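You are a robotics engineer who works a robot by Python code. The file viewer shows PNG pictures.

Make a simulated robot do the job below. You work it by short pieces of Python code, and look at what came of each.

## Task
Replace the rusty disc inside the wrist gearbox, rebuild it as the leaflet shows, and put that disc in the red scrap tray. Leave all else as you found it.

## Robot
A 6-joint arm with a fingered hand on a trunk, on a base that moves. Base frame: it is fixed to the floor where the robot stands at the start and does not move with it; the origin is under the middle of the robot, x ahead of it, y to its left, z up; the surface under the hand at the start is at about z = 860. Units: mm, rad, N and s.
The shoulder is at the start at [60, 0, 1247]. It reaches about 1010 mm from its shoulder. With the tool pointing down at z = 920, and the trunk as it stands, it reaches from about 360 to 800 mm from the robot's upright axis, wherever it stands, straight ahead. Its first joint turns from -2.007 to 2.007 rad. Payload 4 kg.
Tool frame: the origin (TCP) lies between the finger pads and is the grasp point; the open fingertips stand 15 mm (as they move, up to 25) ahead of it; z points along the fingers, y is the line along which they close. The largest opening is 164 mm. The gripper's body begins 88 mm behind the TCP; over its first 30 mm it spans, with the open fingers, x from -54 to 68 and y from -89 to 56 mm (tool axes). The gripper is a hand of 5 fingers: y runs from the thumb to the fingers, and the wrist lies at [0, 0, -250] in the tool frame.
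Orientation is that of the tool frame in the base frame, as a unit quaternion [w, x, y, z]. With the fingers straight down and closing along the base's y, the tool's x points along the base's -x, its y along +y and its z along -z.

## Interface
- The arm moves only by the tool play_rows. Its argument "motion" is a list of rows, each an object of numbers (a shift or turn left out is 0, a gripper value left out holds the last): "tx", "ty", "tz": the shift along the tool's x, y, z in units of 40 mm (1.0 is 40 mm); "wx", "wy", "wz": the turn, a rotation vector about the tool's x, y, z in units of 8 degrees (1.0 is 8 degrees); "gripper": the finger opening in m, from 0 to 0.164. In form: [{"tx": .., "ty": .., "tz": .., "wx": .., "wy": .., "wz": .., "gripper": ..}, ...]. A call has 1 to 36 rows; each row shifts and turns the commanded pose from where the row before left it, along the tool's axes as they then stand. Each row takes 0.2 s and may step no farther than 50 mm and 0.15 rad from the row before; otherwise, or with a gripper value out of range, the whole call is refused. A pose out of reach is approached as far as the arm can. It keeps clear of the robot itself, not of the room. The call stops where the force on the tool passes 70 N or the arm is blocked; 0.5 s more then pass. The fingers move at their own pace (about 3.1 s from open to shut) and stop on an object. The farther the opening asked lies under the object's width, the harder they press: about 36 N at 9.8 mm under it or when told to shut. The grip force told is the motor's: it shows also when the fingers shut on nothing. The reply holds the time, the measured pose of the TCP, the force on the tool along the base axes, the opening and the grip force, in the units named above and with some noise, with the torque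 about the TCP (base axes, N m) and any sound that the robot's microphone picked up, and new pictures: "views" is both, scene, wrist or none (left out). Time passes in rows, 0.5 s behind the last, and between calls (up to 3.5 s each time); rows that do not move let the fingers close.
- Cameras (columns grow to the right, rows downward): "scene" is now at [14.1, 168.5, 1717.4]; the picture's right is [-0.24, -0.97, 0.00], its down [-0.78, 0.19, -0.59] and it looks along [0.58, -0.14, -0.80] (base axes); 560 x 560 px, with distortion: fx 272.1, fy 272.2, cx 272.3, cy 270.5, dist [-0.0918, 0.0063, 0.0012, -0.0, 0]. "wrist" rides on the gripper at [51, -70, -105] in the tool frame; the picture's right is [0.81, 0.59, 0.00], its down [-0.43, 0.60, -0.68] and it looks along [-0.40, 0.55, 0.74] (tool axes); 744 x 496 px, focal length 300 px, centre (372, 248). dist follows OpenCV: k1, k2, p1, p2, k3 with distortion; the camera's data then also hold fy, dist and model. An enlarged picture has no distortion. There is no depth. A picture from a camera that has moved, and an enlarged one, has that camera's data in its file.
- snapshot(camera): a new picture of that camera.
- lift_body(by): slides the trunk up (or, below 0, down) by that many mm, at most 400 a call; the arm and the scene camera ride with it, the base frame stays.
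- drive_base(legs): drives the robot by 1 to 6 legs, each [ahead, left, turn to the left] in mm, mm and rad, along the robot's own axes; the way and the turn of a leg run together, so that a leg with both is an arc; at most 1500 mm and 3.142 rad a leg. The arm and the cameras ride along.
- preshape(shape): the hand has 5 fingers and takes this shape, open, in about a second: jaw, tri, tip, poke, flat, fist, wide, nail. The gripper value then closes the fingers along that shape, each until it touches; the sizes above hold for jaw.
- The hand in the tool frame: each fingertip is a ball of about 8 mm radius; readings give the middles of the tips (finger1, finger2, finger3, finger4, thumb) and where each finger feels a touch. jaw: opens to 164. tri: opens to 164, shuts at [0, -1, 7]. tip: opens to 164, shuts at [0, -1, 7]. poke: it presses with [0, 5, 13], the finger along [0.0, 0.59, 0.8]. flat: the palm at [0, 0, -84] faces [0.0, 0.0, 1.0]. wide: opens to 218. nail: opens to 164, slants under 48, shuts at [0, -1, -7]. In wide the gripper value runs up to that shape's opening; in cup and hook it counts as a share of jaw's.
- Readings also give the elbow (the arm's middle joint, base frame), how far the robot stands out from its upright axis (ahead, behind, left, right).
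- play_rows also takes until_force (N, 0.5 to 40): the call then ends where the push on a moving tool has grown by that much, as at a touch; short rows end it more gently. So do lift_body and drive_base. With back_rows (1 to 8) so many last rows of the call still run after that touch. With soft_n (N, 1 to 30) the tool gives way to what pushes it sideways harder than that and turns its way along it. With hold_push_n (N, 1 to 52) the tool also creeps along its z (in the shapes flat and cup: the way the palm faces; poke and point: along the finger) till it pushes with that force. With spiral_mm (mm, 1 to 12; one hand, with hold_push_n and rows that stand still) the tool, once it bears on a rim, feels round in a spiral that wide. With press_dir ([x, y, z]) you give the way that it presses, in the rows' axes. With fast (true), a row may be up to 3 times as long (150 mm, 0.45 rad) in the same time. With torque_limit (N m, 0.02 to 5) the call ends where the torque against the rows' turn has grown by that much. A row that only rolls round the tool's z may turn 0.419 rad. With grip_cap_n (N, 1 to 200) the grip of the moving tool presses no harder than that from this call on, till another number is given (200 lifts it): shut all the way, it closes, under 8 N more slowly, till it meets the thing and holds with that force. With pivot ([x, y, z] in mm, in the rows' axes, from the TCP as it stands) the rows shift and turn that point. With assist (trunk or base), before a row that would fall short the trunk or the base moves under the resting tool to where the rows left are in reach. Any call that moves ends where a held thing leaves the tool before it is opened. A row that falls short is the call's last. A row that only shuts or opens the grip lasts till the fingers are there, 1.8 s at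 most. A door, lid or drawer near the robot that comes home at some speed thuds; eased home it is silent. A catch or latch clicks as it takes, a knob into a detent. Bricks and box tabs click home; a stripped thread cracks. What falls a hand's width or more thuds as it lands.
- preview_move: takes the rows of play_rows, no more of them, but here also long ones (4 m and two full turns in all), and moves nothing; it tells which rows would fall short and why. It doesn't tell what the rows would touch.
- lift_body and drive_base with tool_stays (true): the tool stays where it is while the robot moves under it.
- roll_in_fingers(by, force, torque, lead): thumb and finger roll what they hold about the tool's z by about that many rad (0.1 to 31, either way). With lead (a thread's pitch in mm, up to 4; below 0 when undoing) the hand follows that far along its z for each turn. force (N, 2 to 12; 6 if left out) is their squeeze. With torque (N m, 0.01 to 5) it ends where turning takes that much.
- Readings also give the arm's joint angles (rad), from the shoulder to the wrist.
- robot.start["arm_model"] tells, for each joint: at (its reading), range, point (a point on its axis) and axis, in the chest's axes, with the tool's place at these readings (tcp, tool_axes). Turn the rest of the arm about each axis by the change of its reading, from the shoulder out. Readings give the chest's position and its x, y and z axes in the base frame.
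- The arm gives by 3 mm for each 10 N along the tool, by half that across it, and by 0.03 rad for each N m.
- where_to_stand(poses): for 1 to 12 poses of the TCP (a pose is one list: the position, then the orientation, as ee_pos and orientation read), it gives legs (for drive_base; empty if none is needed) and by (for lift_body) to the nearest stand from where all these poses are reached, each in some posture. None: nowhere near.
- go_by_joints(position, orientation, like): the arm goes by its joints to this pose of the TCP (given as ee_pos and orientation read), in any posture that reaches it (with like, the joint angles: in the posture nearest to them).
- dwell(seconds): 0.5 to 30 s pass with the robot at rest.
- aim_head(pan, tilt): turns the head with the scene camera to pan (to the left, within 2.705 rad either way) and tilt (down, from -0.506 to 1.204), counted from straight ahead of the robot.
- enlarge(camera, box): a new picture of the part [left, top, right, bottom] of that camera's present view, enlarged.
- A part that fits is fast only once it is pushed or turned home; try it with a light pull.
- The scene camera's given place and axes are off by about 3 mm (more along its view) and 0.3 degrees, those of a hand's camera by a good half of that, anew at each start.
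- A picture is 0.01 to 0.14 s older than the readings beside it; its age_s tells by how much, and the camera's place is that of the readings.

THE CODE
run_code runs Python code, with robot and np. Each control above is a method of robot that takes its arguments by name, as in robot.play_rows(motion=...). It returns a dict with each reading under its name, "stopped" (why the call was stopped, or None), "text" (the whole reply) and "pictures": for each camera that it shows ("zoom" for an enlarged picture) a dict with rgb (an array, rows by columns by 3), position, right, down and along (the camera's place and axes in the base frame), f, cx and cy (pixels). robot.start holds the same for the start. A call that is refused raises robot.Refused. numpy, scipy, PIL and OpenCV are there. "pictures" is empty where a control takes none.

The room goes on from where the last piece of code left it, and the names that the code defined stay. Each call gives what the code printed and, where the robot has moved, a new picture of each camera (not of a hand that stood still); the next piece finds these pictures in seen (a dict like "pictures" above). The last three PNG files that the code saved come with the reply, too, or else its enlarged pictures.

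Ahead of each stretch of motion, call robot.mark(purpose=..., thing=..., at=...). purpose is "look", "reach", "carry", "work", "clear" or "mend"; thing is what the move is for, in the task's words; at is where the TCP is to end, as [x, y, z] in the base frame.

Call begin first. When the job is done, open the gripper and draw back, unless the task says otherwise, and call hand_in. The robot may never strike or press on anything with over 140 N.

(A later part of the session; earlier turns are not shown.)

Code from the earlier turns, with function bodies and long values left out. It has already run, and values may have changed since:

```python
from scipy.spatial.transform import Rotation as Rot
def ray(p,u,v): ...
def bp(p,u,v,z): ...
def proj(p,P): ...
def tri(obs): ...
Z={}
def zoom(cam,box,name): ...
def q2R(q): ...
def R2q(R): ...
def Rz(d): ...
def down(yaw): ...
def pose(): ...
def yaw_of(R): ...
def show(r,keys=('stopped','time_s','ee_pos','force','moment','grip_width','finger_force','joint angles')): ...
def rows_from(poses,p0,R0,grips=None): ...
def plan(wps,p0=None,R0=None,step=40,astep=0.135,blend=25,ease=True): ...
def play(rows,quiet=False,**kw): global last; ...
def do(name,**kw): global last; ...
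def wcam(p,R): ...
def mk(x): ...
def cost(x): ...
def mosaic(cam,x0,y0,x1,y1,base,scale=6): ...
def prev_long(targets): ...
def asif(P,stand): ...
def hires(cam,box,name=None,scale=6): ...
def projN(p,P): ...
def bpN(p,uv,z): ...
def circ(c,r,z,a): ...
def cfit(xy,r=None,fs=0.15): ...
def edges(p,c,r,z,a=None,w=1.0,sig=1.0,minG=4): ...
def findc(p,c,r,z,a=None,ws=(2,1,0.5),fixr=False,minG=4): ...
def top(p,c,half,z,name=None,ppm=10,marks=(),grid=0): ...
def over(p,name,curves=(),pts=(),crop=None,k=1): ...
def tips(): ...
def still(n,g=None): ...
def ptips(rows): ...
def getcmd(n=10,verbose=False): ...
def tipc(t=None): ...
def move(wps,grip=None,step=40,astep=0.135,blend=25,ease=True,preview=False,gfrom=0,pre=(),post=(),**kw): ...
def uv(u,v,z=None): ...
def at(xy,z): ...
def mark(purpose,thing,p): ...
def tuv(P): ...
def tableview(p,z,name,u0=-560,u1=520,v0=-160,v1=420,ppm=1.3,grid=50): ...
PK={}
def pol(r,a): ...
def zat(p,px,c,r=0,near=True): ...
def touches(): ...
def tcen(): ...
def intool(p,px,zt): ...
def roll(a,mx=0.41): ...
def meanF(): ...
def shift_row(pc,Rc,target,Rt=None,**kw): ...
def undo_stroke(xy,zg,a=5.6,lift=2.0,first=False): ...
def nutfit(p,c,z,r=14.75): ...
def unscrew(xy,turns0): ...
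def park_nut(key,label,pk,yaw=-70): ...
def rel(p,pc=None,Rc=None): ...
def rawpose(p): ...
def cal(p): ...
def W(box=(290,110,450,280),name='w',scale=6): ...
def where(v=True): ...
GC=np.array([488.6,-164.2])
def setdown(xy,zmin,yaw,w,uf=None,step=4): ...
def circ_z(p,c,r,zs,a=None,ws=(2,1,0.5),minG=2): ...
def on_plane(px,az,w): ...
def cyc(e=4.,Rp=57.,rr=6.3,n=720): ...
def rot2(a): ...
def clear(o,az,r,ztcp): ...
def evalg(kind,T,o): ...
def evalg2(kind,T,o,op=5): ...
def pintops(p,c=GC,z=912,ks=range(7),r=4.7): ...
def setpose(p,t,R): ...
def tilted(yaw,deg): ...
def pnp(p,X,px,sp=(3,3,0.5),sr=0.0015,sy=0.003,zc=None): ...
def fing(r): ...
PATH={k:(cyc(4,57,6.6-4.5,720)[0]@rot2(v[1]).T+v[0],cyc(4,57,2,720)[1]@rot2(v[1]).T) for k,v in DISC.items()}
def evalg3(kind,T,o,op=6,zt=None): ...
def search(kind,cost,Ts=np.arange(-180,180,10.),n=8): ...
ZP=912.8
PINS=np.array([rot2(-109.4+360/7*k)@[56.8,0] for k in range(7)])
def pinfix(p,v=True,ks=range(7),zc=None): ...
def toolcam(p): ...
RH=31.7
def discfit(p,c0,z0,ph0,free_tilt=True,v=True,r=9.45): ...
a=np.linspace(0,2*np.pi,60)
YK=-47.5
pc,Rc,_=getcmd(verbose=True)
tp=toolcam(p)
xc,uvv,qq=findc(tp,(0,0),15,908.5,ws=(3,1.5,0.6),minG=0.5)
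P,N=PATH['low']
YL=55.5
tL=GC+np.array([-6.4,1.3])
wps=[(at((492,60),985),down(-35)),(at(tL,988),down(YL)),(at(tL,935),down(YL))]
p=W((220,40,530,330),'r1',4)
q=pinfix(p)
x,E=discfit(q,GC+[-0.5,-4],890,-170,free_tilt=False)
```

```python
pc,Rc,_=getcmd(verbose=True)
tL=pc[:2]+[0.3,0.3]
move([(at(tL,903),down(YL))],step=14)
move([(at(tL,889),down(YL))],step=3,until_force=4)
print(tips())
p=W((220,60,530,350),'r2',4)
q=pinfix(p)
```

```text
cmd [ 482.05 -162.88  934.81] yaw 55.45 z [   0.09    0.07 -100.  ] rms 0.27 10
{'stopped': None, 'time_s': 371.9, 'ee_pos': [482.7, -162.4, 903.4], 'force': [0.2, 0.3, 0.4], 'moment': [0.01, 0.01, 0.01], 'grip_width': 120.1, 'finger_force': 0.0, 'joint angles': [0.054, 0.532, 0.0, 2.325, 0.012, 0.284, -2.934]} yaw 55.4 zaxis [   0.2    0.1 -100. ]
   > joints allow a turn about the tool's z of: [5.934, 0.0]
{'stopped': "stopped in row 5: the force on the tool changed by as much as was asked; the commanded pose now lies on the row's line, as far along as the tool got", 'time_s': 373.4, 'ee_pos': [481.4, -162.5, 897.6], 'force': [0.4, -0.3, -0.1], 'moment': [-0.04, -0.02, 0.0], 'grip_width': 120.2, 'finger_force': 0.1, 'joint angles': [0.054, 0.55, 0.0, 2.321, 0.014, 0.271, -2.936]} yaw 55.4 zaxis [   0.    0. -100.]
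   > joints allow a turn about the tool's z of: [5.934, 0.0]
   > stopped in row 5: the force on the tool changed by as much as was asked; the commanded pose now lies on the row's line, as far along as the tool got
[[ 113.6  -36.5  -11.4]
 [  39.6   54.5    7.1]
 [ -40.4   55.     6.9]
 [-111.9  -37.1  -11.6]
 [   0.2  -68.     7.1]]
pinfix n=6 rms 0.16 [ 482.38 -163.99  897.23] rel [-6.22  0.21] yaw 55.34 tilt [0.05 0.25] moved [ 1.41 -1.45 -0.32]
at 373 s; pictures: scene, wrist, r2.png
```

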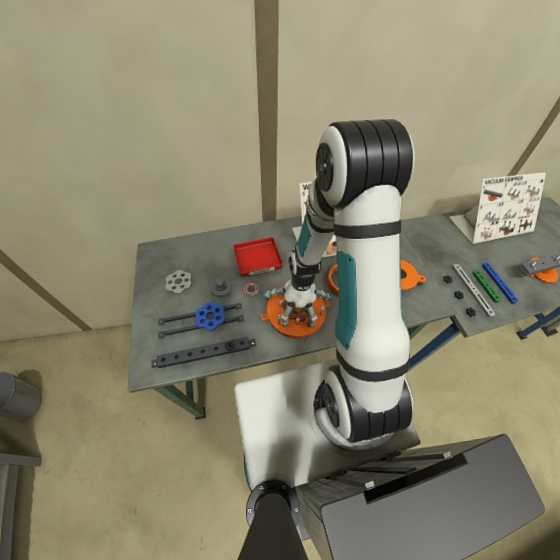

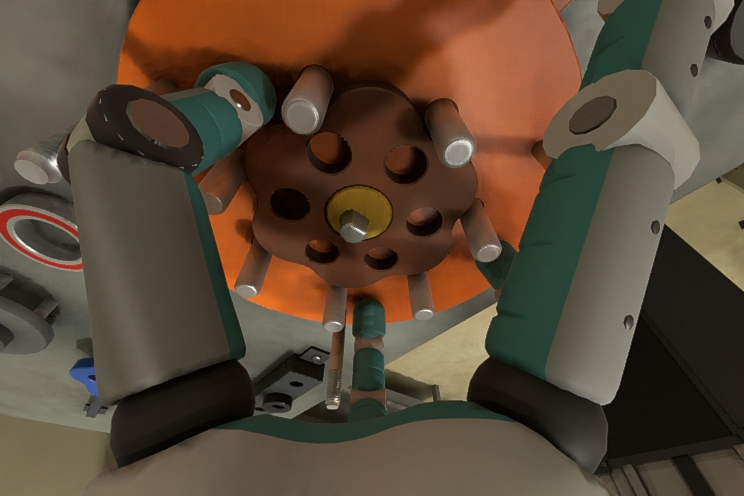

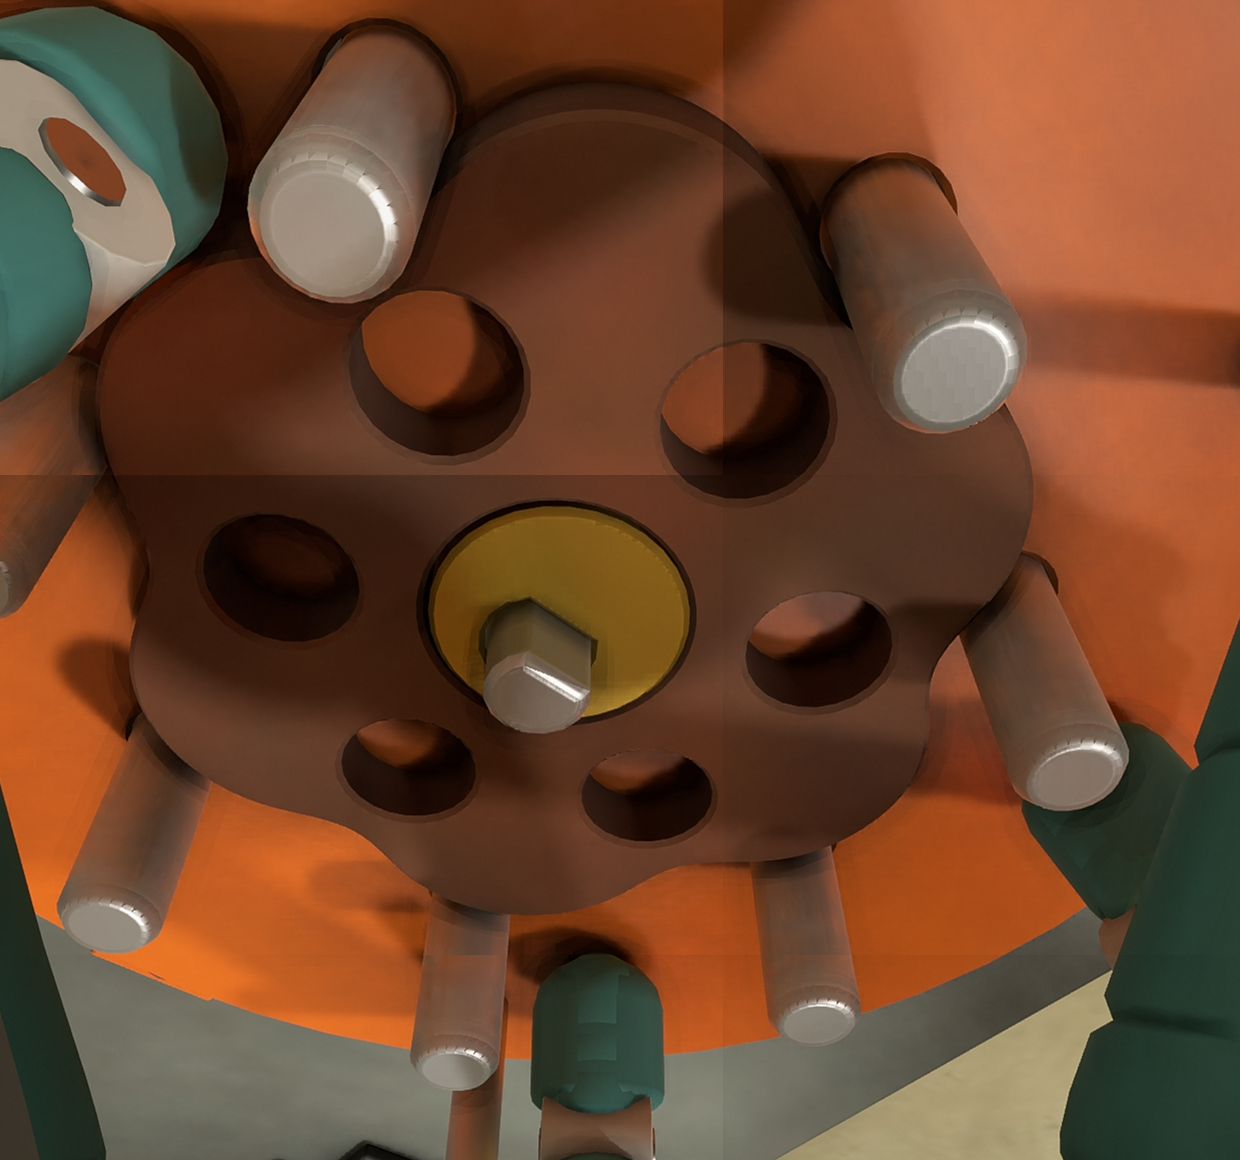

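```python
mark('reach','rusty disc',at(tL,894))
play(still(4),hold_push_n=8)
print(tips())
play([{'gripper':0.0}]+still(3),grip_cap_n=15,hold_push_n=8)
print(tips())
p=W((220,60,530,350),'r3',4)
```

```text
{'stopped': None, 'time_s': 374.4, 'ee_pos': [482.8, -162.1, 896.7], 'force': [-0.4, -0.2, 6.5], 'moment': [0.13, 0.2, 0.07], 'grip_width': 119.8, 'finger_force': 0.1, 'joint angles': [0.054, 0.553, 0.0, 2.314, 0.016, 0.278, -2.939]} yaw 55.4 zaxis [  -0.5    0.4 -100. ]
   > mean force: [0.22, -0.42, 7.01]
   > touch: [-, [42.8, 56.2, 15.2], [-43.0, 56.1, 14.8], -, [0.9, -73.6, 14.3]]
   > joints allow a turn about the tool's z of: [5.934, 0.0]
[[ 113.6  -36.5  -11.4]
 [  40.1   55.     6.5]
 [ -40.4   55.     6.9]
 [-111.9  -37.1  -11.6]
 [   0.2  -68.     7.1]]
{'stopped': None, 'time_s': 375.8, 'ee_pos': [481.8, -161.3, 896.8], 'force': [-1.5, 0.4, 8.6], 'moment': [0.2, 0.29, -0.01], 'grip_width': 110.3, 'finger_force': 0.1, 'joint angles': [0.054, 0.555, 0.0, 2.314, 0.017, 0.283, -2.939]} yaw 55.3 zaxis [  -0.8    0.7 -100. ]
   > mean force: [-1.06, 0.2, 7.69]
   > touch: [-, [37.7, 48.9, 15.3], [-37.7, 50.6, 15.8], -, [-1.0, -66.4, 9.5]]
   > joints allow a turn about the tool's z of: [5.934, 0.0]
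[[ 113.6  -36.5  -11.4]
 [  35.9   48.8    5.8]
 [ -35.8   49.1    6. ]
 [-111.9  -37.1  -11.6]
 [   0.4  -68.     6.2]]
at 376 s; pictures: scene, wrist, r3.png
```

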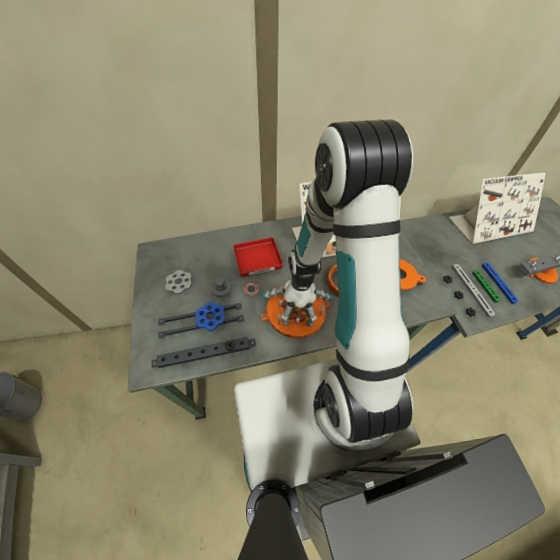

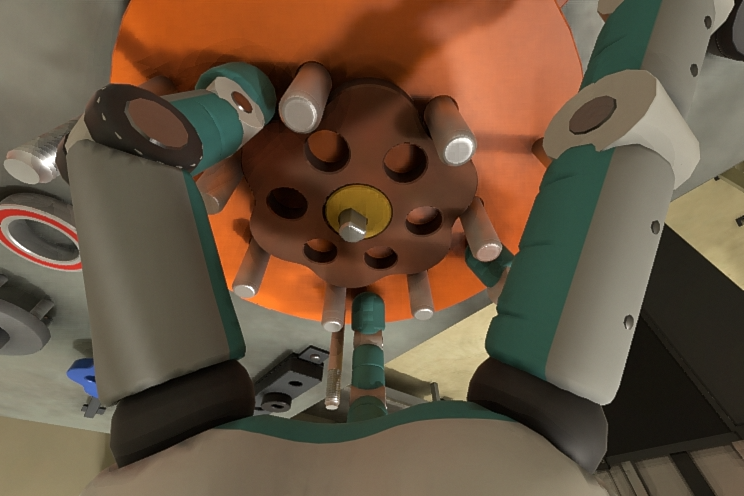

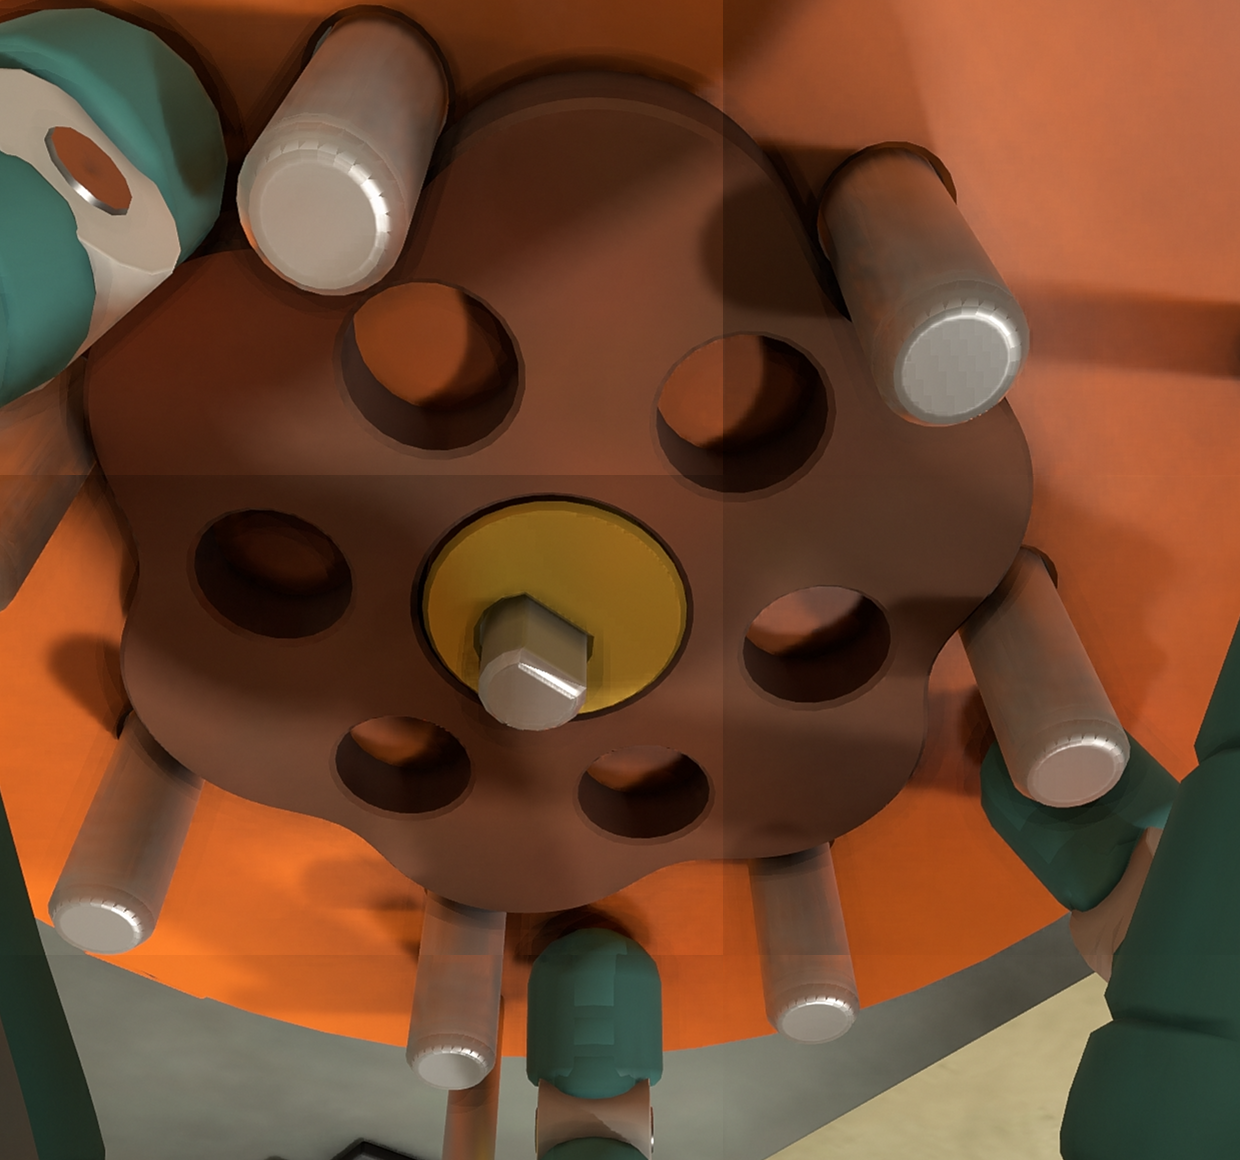

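```python
play(still(6),hold_push_n=6)
print(tips())
p=W((220,60,530,350),'r4',4)
```

```text
{'stopped': None, 'time_s': 377.4, 'ee_pos': [481.6, -161.5, 897.2], 'force': [-1.7, 0.8, 7.4], 'moment': [0.1, 0.32, 0.02], 'grip_width': 99.6, 'finger_force': 0.0, 'joint angles': [0.054, 0.553, 0.0, 2.316, 0.012, 0.283, -2.934]} yaw 55.3 zaxis [  -0.9    0.4 -100. ]
   > mean force: [-1.45, 0.75, 6.64]
   > touch: [-, [31.9, 41.2, 15.8], [-30.7, 38.9, 14.0], -, [-1.5, -60.6, 6.3]]
   > joints allow a turn about the tool's z of: [5.934, 0.0]
[[ 113.6  -36.5  -11.4]
 [  30.    41.5    7.1]
 [ -29.9   40.7    6.4]
 [-111.9  -37.1  -11.6]
 [   0.4  -68.     6.2]]
at 377 s; pictures: scene, wrist, r4.png
```

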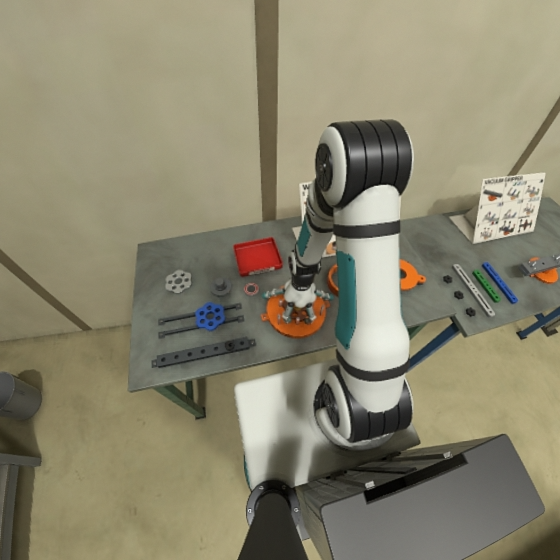

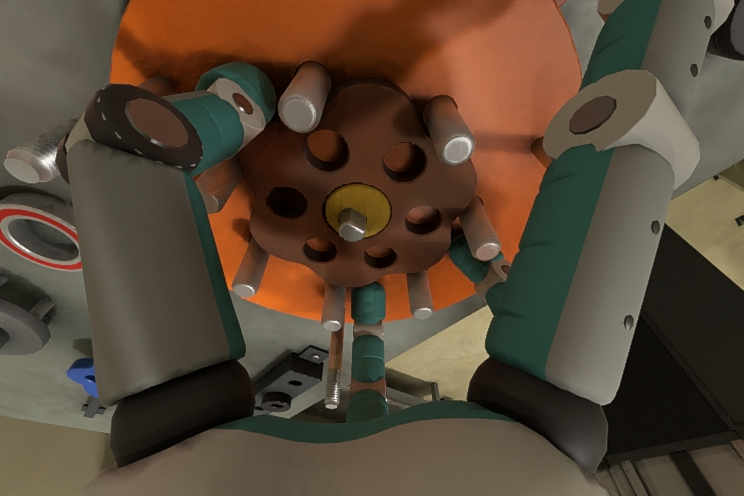

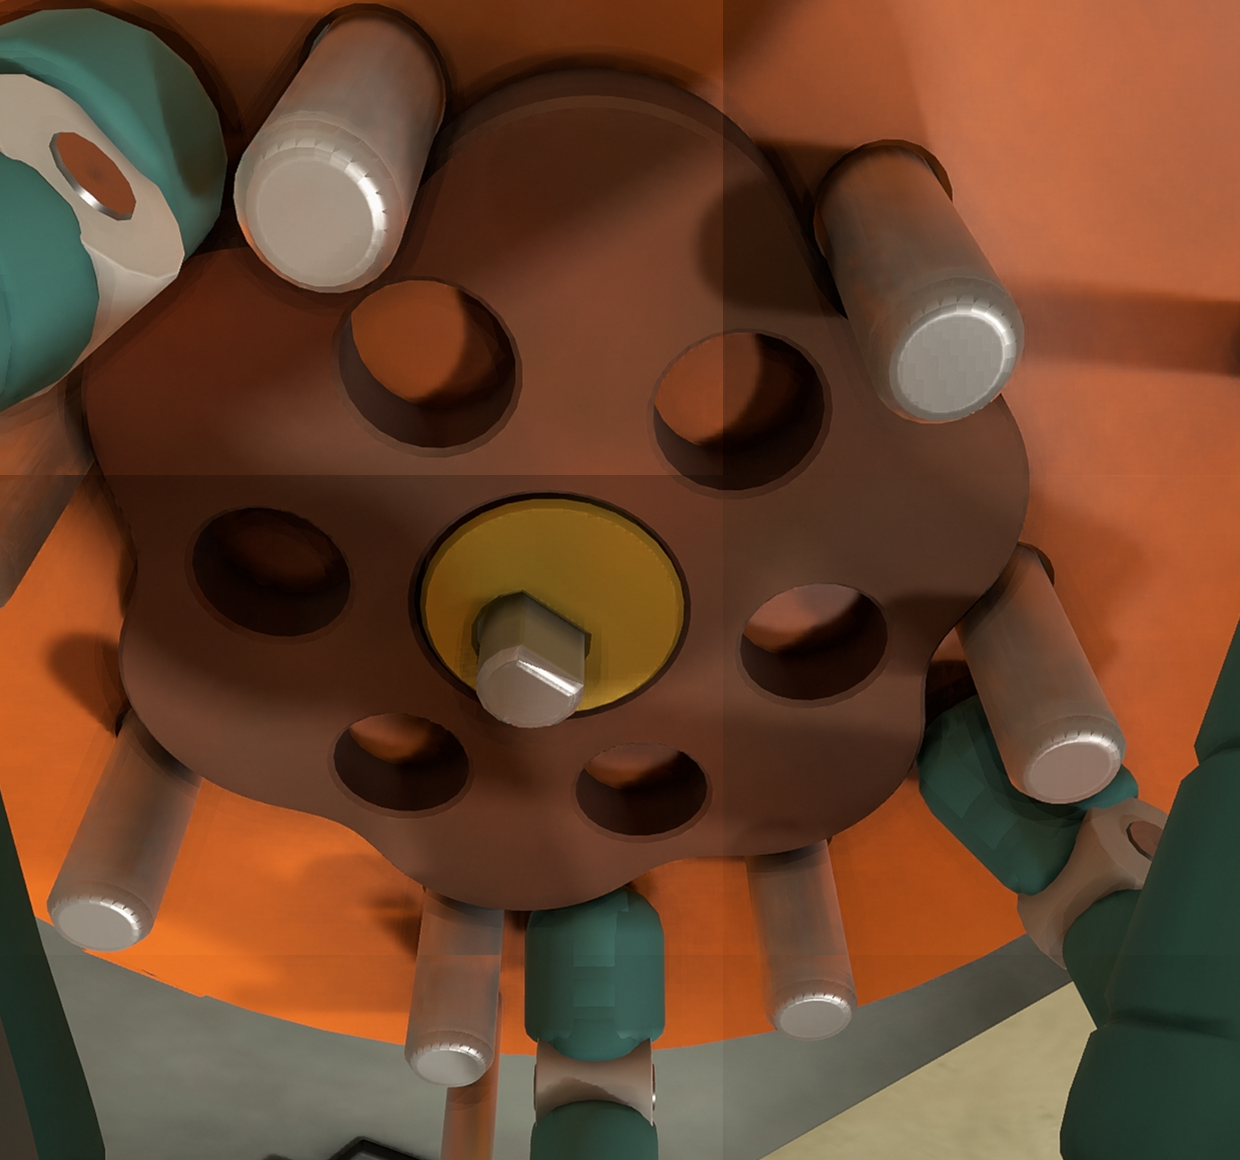

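```python
play(still(6),hold_push_n=6)
print(tips())
p=W((220,60,530,350),'r5',4)
xr,E=discfit(toolcam(p),(0,-8),894,-170-55.3)
```

```text
{'stopped': 'stopped in row 6: the force on the tool passed its limit at 105 N (the readings are from after the stop); the commanded pose is now the measured one', 'time_s': 379.1, 'ee_pos': [479.1, -164.2, 897.4], 'force': [-4.4, -6.2, 1.4], 'moment': [-0.04, 0.13, -0.16], 'grip_width': 86.6, 'finger_force': 15.1, 'joint angles': [0.058, 0.548, 0.0, 2.32, -0.005, 0.281, -2.911]} yaw 54.8 zaxis [  -0.8    0.3 -100. ]
   > mean force: [-2.25, -1.72, 6.45]
   > touch: [-, [23.2, 34.2, 10.1], [-25.7, 36.6, 9.9], -, [-1.1, -56.4, 8.0]]
   > joints allow a turn about the tool's z of: [5.934, 0.0]
   > stops so far: 1, the hardest at 105 N
   > stopped in row 6: the force on the tool passed its limit at 105 N (the readings are from after the stop); the commanded pose is now the measured one
[[ 99.7 -31.8   1.3]
 [ 26.9  33.8   6. ]
 [-25.3  38.3   7. ]
 [-95.  -31.2   1.9]
 [ -0.9 -58.4   7.2]]
disc [   3.26   -8.06  892.84 -222.59   -2.52    0.85] n [(0, 42), (1, 34), (2, 38), (3, 34), (4, 34), (5, 27), (6, 51)] rms 0.14
at 379 s; hardest force stop 105 N; pictures: scene, wrist, r5.png
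```

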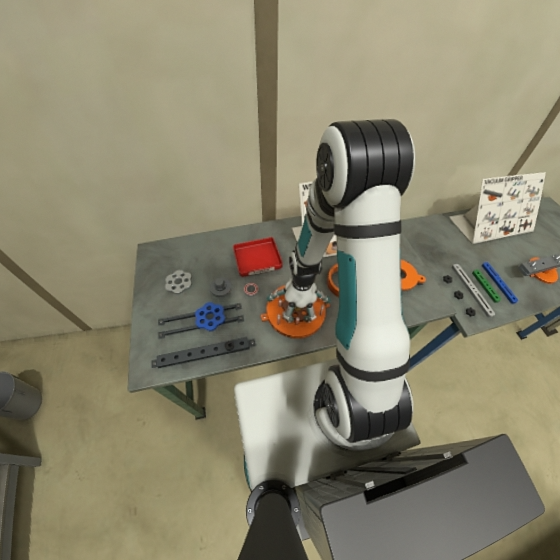

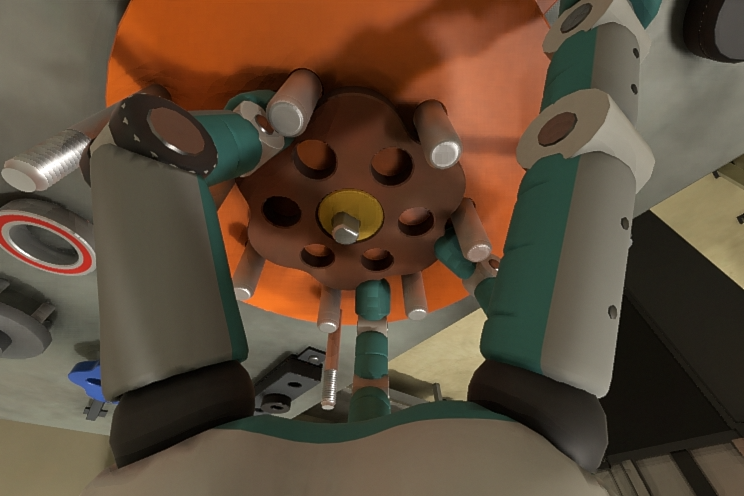

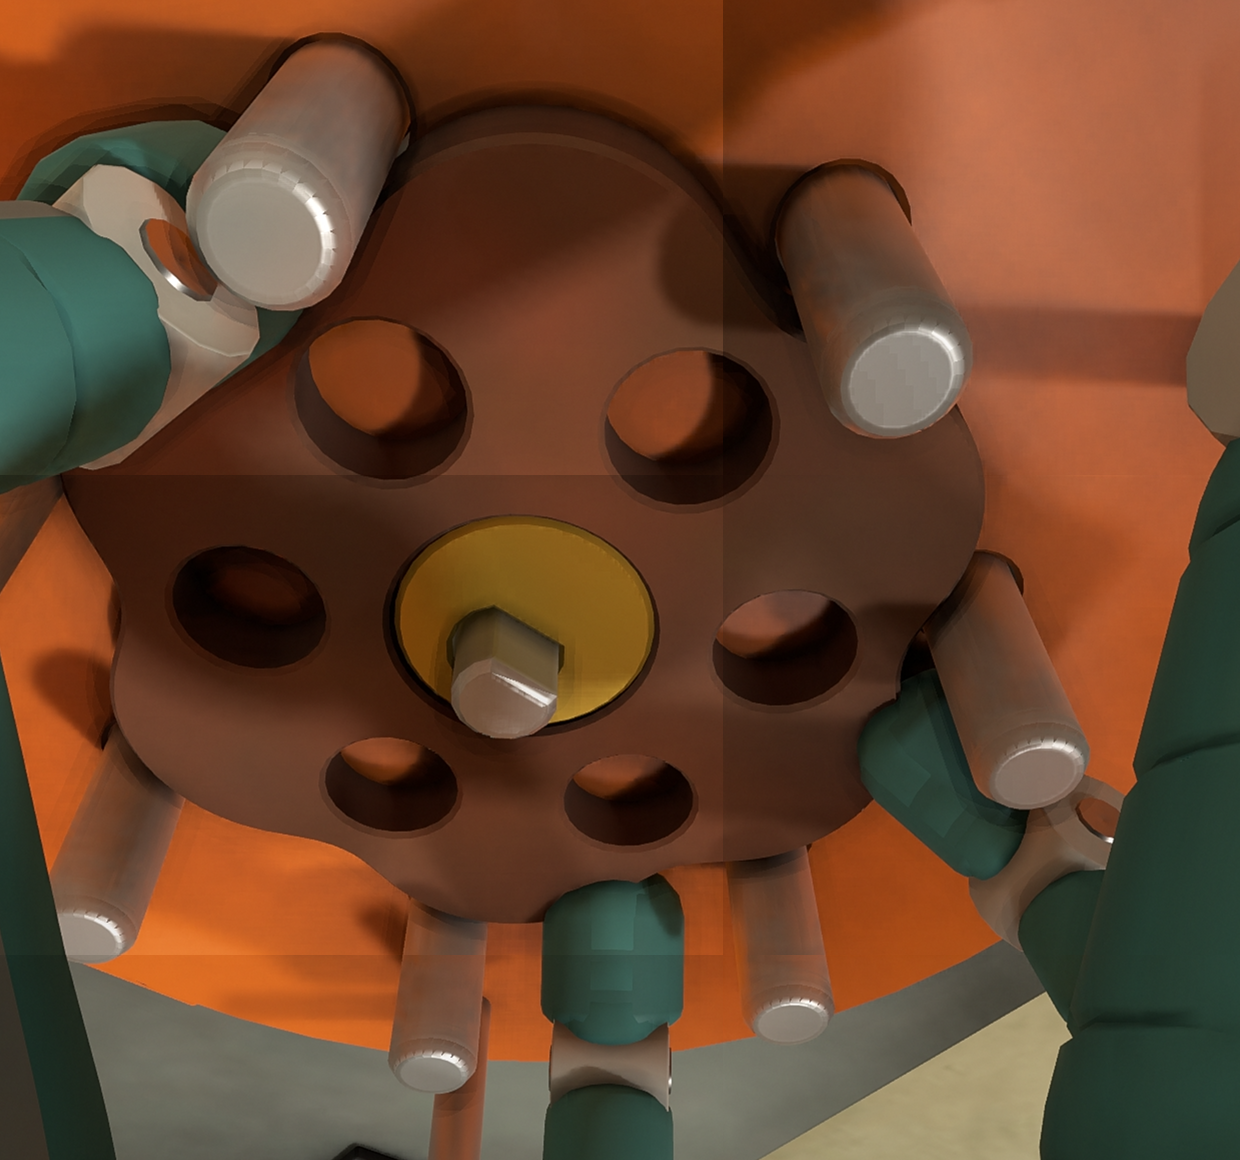

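```python
q=pinfix(Z['r5'])
t,R=q['true'];o=t[:2]-GC;T=yaw_of(R)-90
for az,r in ((T,58.4),(T+144,43.2),(T-144,45.9)): print(az,clear(o,az,r,t[2]))
for k in ('r2','r4','r5'):
    x,E=discfit(toolcam(Z[k]),(3.5 if k=='r5' else 0,-8),893,-223.5,free_tilt=False)
pc,Rc,_=getcmd(verbose=True)
p=W((330,260,420,330),'r5a',6);p=W((410,210,510,310),'r5b',6);p=W((200,70,320,200),'r5c',6)
```

```text
pinfix n=5 rms 0.23 [ 478.6  -165.48  896.86] rel [-10.    -1.28] yaw 54.91 tilt [-0.87  0.22] moved [ 0.43 -1.78 -0.63]
-35.08565193687863 (np.float64(0.15339979918386604), np.float64(18.318090125959454))
108.91434806312137 (np.float64(6.9390956811033675), np.float64(10.217245560714932))
-179.08565193687863 (np.float64(1.787754028701947), np.float64(39.409477022124015))
disc [  -0.61   -7.28  892.71 -226.77   -0.      0.  ] n [(0, 60), (1, 38), (2, 43), (3, 32), (4, 31), (5, 39), (6, 51)] rms 0.12
disc [  -0.15   -8.13  892.86 -225.26   -0.     -0.  ] n [(0, 60), (1, 61), (2, 65), (3, 65), (4, 63), (5, 64), (6, 41)] rms 0.13
disc [   4.94   -7.32  891.96 -221.64   -0.     -0.  ] n [(0, 59), (1, 46), (2, 65), (3, 66), (4, 66), (5, 62), (6, 36)] rms 0.13
cmd [ 480.72 -163.04  897.11] yaw 55.12 z [  -0.32    0.31 -100.  ] rms 0.26 10
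at 379 s; pictures: scene, wrist, r5a.png, r5b.png, r5c.png
```

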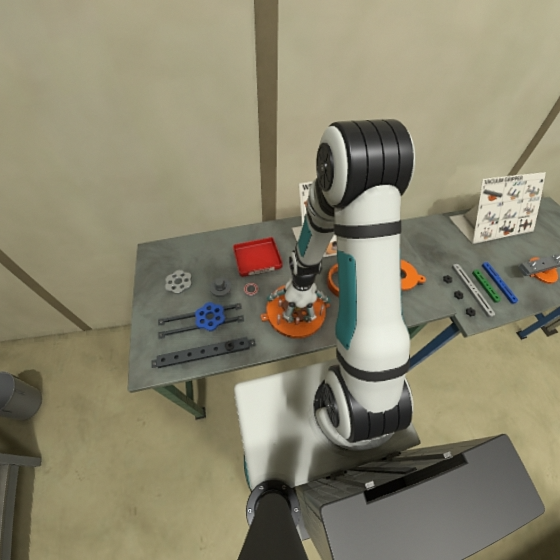

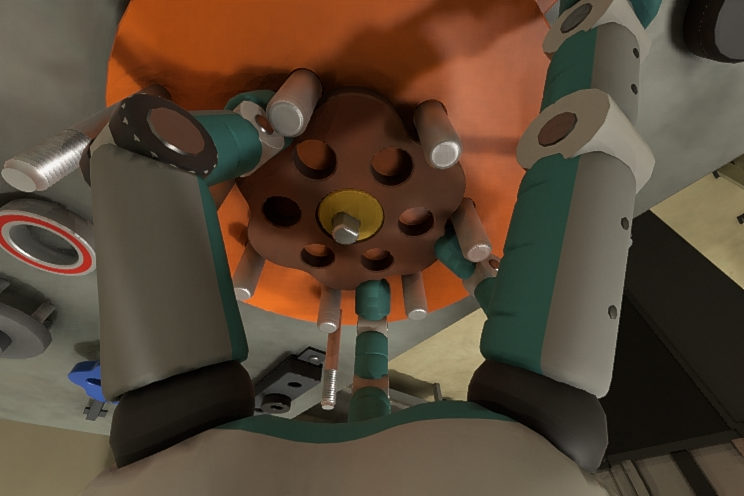

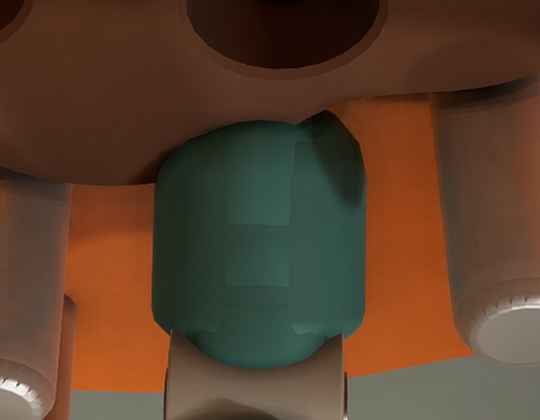

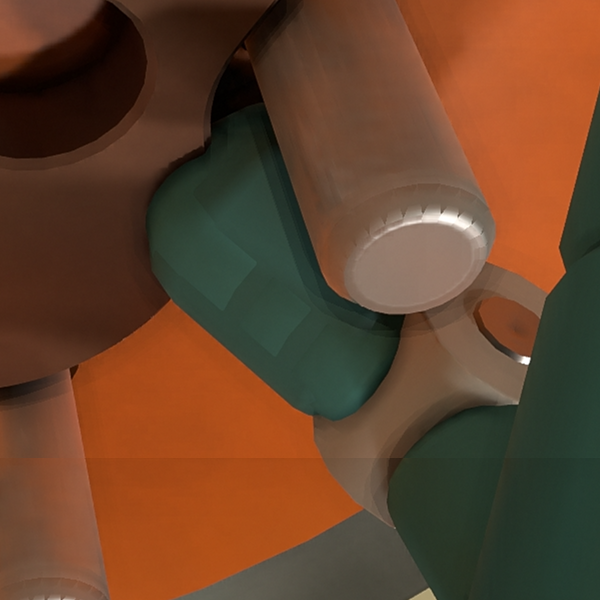

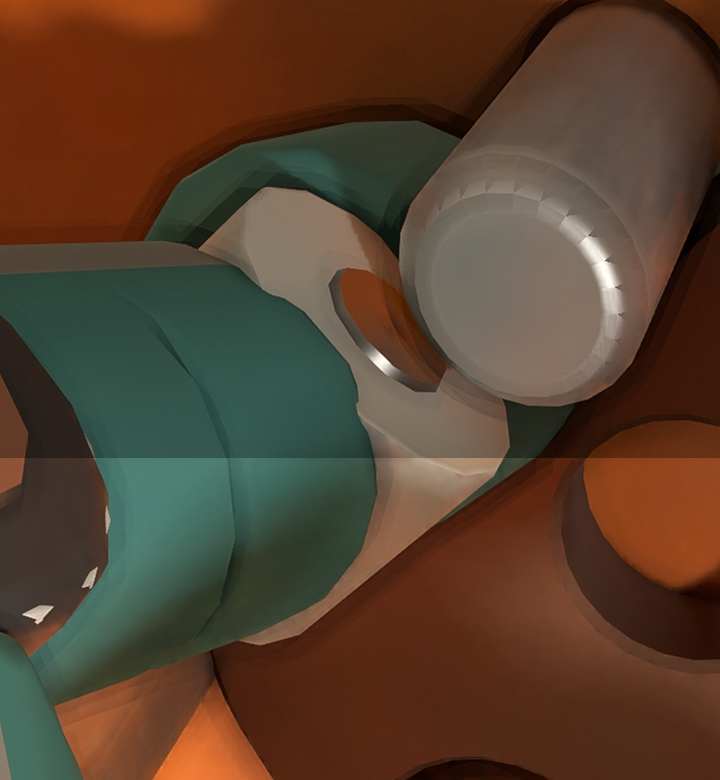

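```python
def discfit2(p,c0,z0,ph0,free_tilt=False,r=9.45,use=range(6),fixz=False,v=True,ws_list=((2.5,1.2,0.6),(1.0,0.5),(0.5,0.35))):
    x=np.array([c0[0],c0[1],z0,ph0,0,0.])
    def model(x,k):
        Rr=Rot.from_rotvec([x[4]/100,x[5]/100,0]).as_matrix()
        return x[:3]+Rr@(np.r_[rot2(x[3]+60*k)@[RH,0],0] if k<6 else np.zeros(3)),Rr
    out=[]
    for k in range(7):
        c,_=model(x,k);rr=r if k<6 else 15.55
        try:
            xx,uvv,qq=findc(p,c,rr,c[2],a=np.arange(0,360,5.),ws=(2.0,1.0,0.5),minG=0.8);out.append(np.r_[xx[:2]-c[:2],xx[2],qq[0],qq[2]])
        except Exception as e: out.append([np.nan]*5)
    return np.array(out)
for k in ('r2','r4','r5'):
    tp=toolcam(Z[k]);x,E=discfit(tp,(4.5 if k=='r5' else 0,-8),892.5,-222.5 if k=='r5' else -225.3,free_tilt=False)
    print(discfit2(tp,x[:2],x[2],x[3]))
    curves=[np.c_[x[:2]+rot2(x[3]+60*j)@[RH,0]+9.45*np.c_[np.cos(a),np.sin(a)],np.full(len(a),x[2])] for j in range(6)]+[np.c_[x[:2]+15.55*np.c_[np.cos(a),np.sin(a)],np.full(len(a),x[2])]]
    P0,N0=cyc();P0=P0@rot2(x[3]).T+x[:2]
    over(tp,'ov_'+k,curves=curves+[np.c_[P0,np.full(len(P0),x[2]-0.5)]])
```

```text
disc [   0.29   -5.8   891.15 -225.34    0.      0.  ] n [(0, 53), (1, 62), (2, 60), (3, 36), (4, 33), (5, 33), (6, 61)] rms 0.15
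[[-0.3  -0.47  8.78 71.    0.03]
 [-0.38 -0.63  8.79 71.    0.03]
 [-0.2  -0.81  8.8  70.    0.03]
 [ 0.05 -0.77  8.81 70.    0.04]
 [ 0.1  -0.58  8.8  71.    0.05]
 [-0.08 -0.46  8.79 71.    0.08]
 [-0.16 -0.11 15.35 60.    0.09]]
disc [  -0.29   -8.5   891.45 -225.13   -0.     -0.  ] n [(0, 41), (1, 42), (2, 54), (3, 37), (4, 37), (5, 32), (6, 42)] rms 0.14
[[ 0.21  0.75  8.74 71.    0.04]
 [ 0.07  0.78  8.78 70.    0.03]
 [ 0.28  0.57  8.82 71.    0.03]
 [ 0.67  0.51  8.83 72.    0.04]
 [ 0.66  0.6   8.79 71.    0.05]
 [ 0.42  0.63  8.74 72.    0.08]
 [ 0.3   1.2  15.31 61.    0.09]]
disc [   5.62   -6.38  889.4  -221.13   -0.     -0.  ] n [(0, 39), (1, 58), (2, 63), (3, 39), (4, 35), (5, 30), (6, 61)] rms 0.19
[[-0.29  0.51  8.84 71.    0.04]
 [-0.78  0.19  8.88 70.    0.03]
 [-0.45 -0.43  8.93 70.    0.03]
 [ 0.45 -0.57  8.94 72.    0.05]
 [ 0.84 -0.11  8.9  71.    0.06]
 [ 0.42  0.35  8.86 72.    0.07]
 [-0.65 -0.13 15.5  61.    0.12]]
at 379 s; pictures: ov_r2.png, ov_r4.png, ov_r5.png
```

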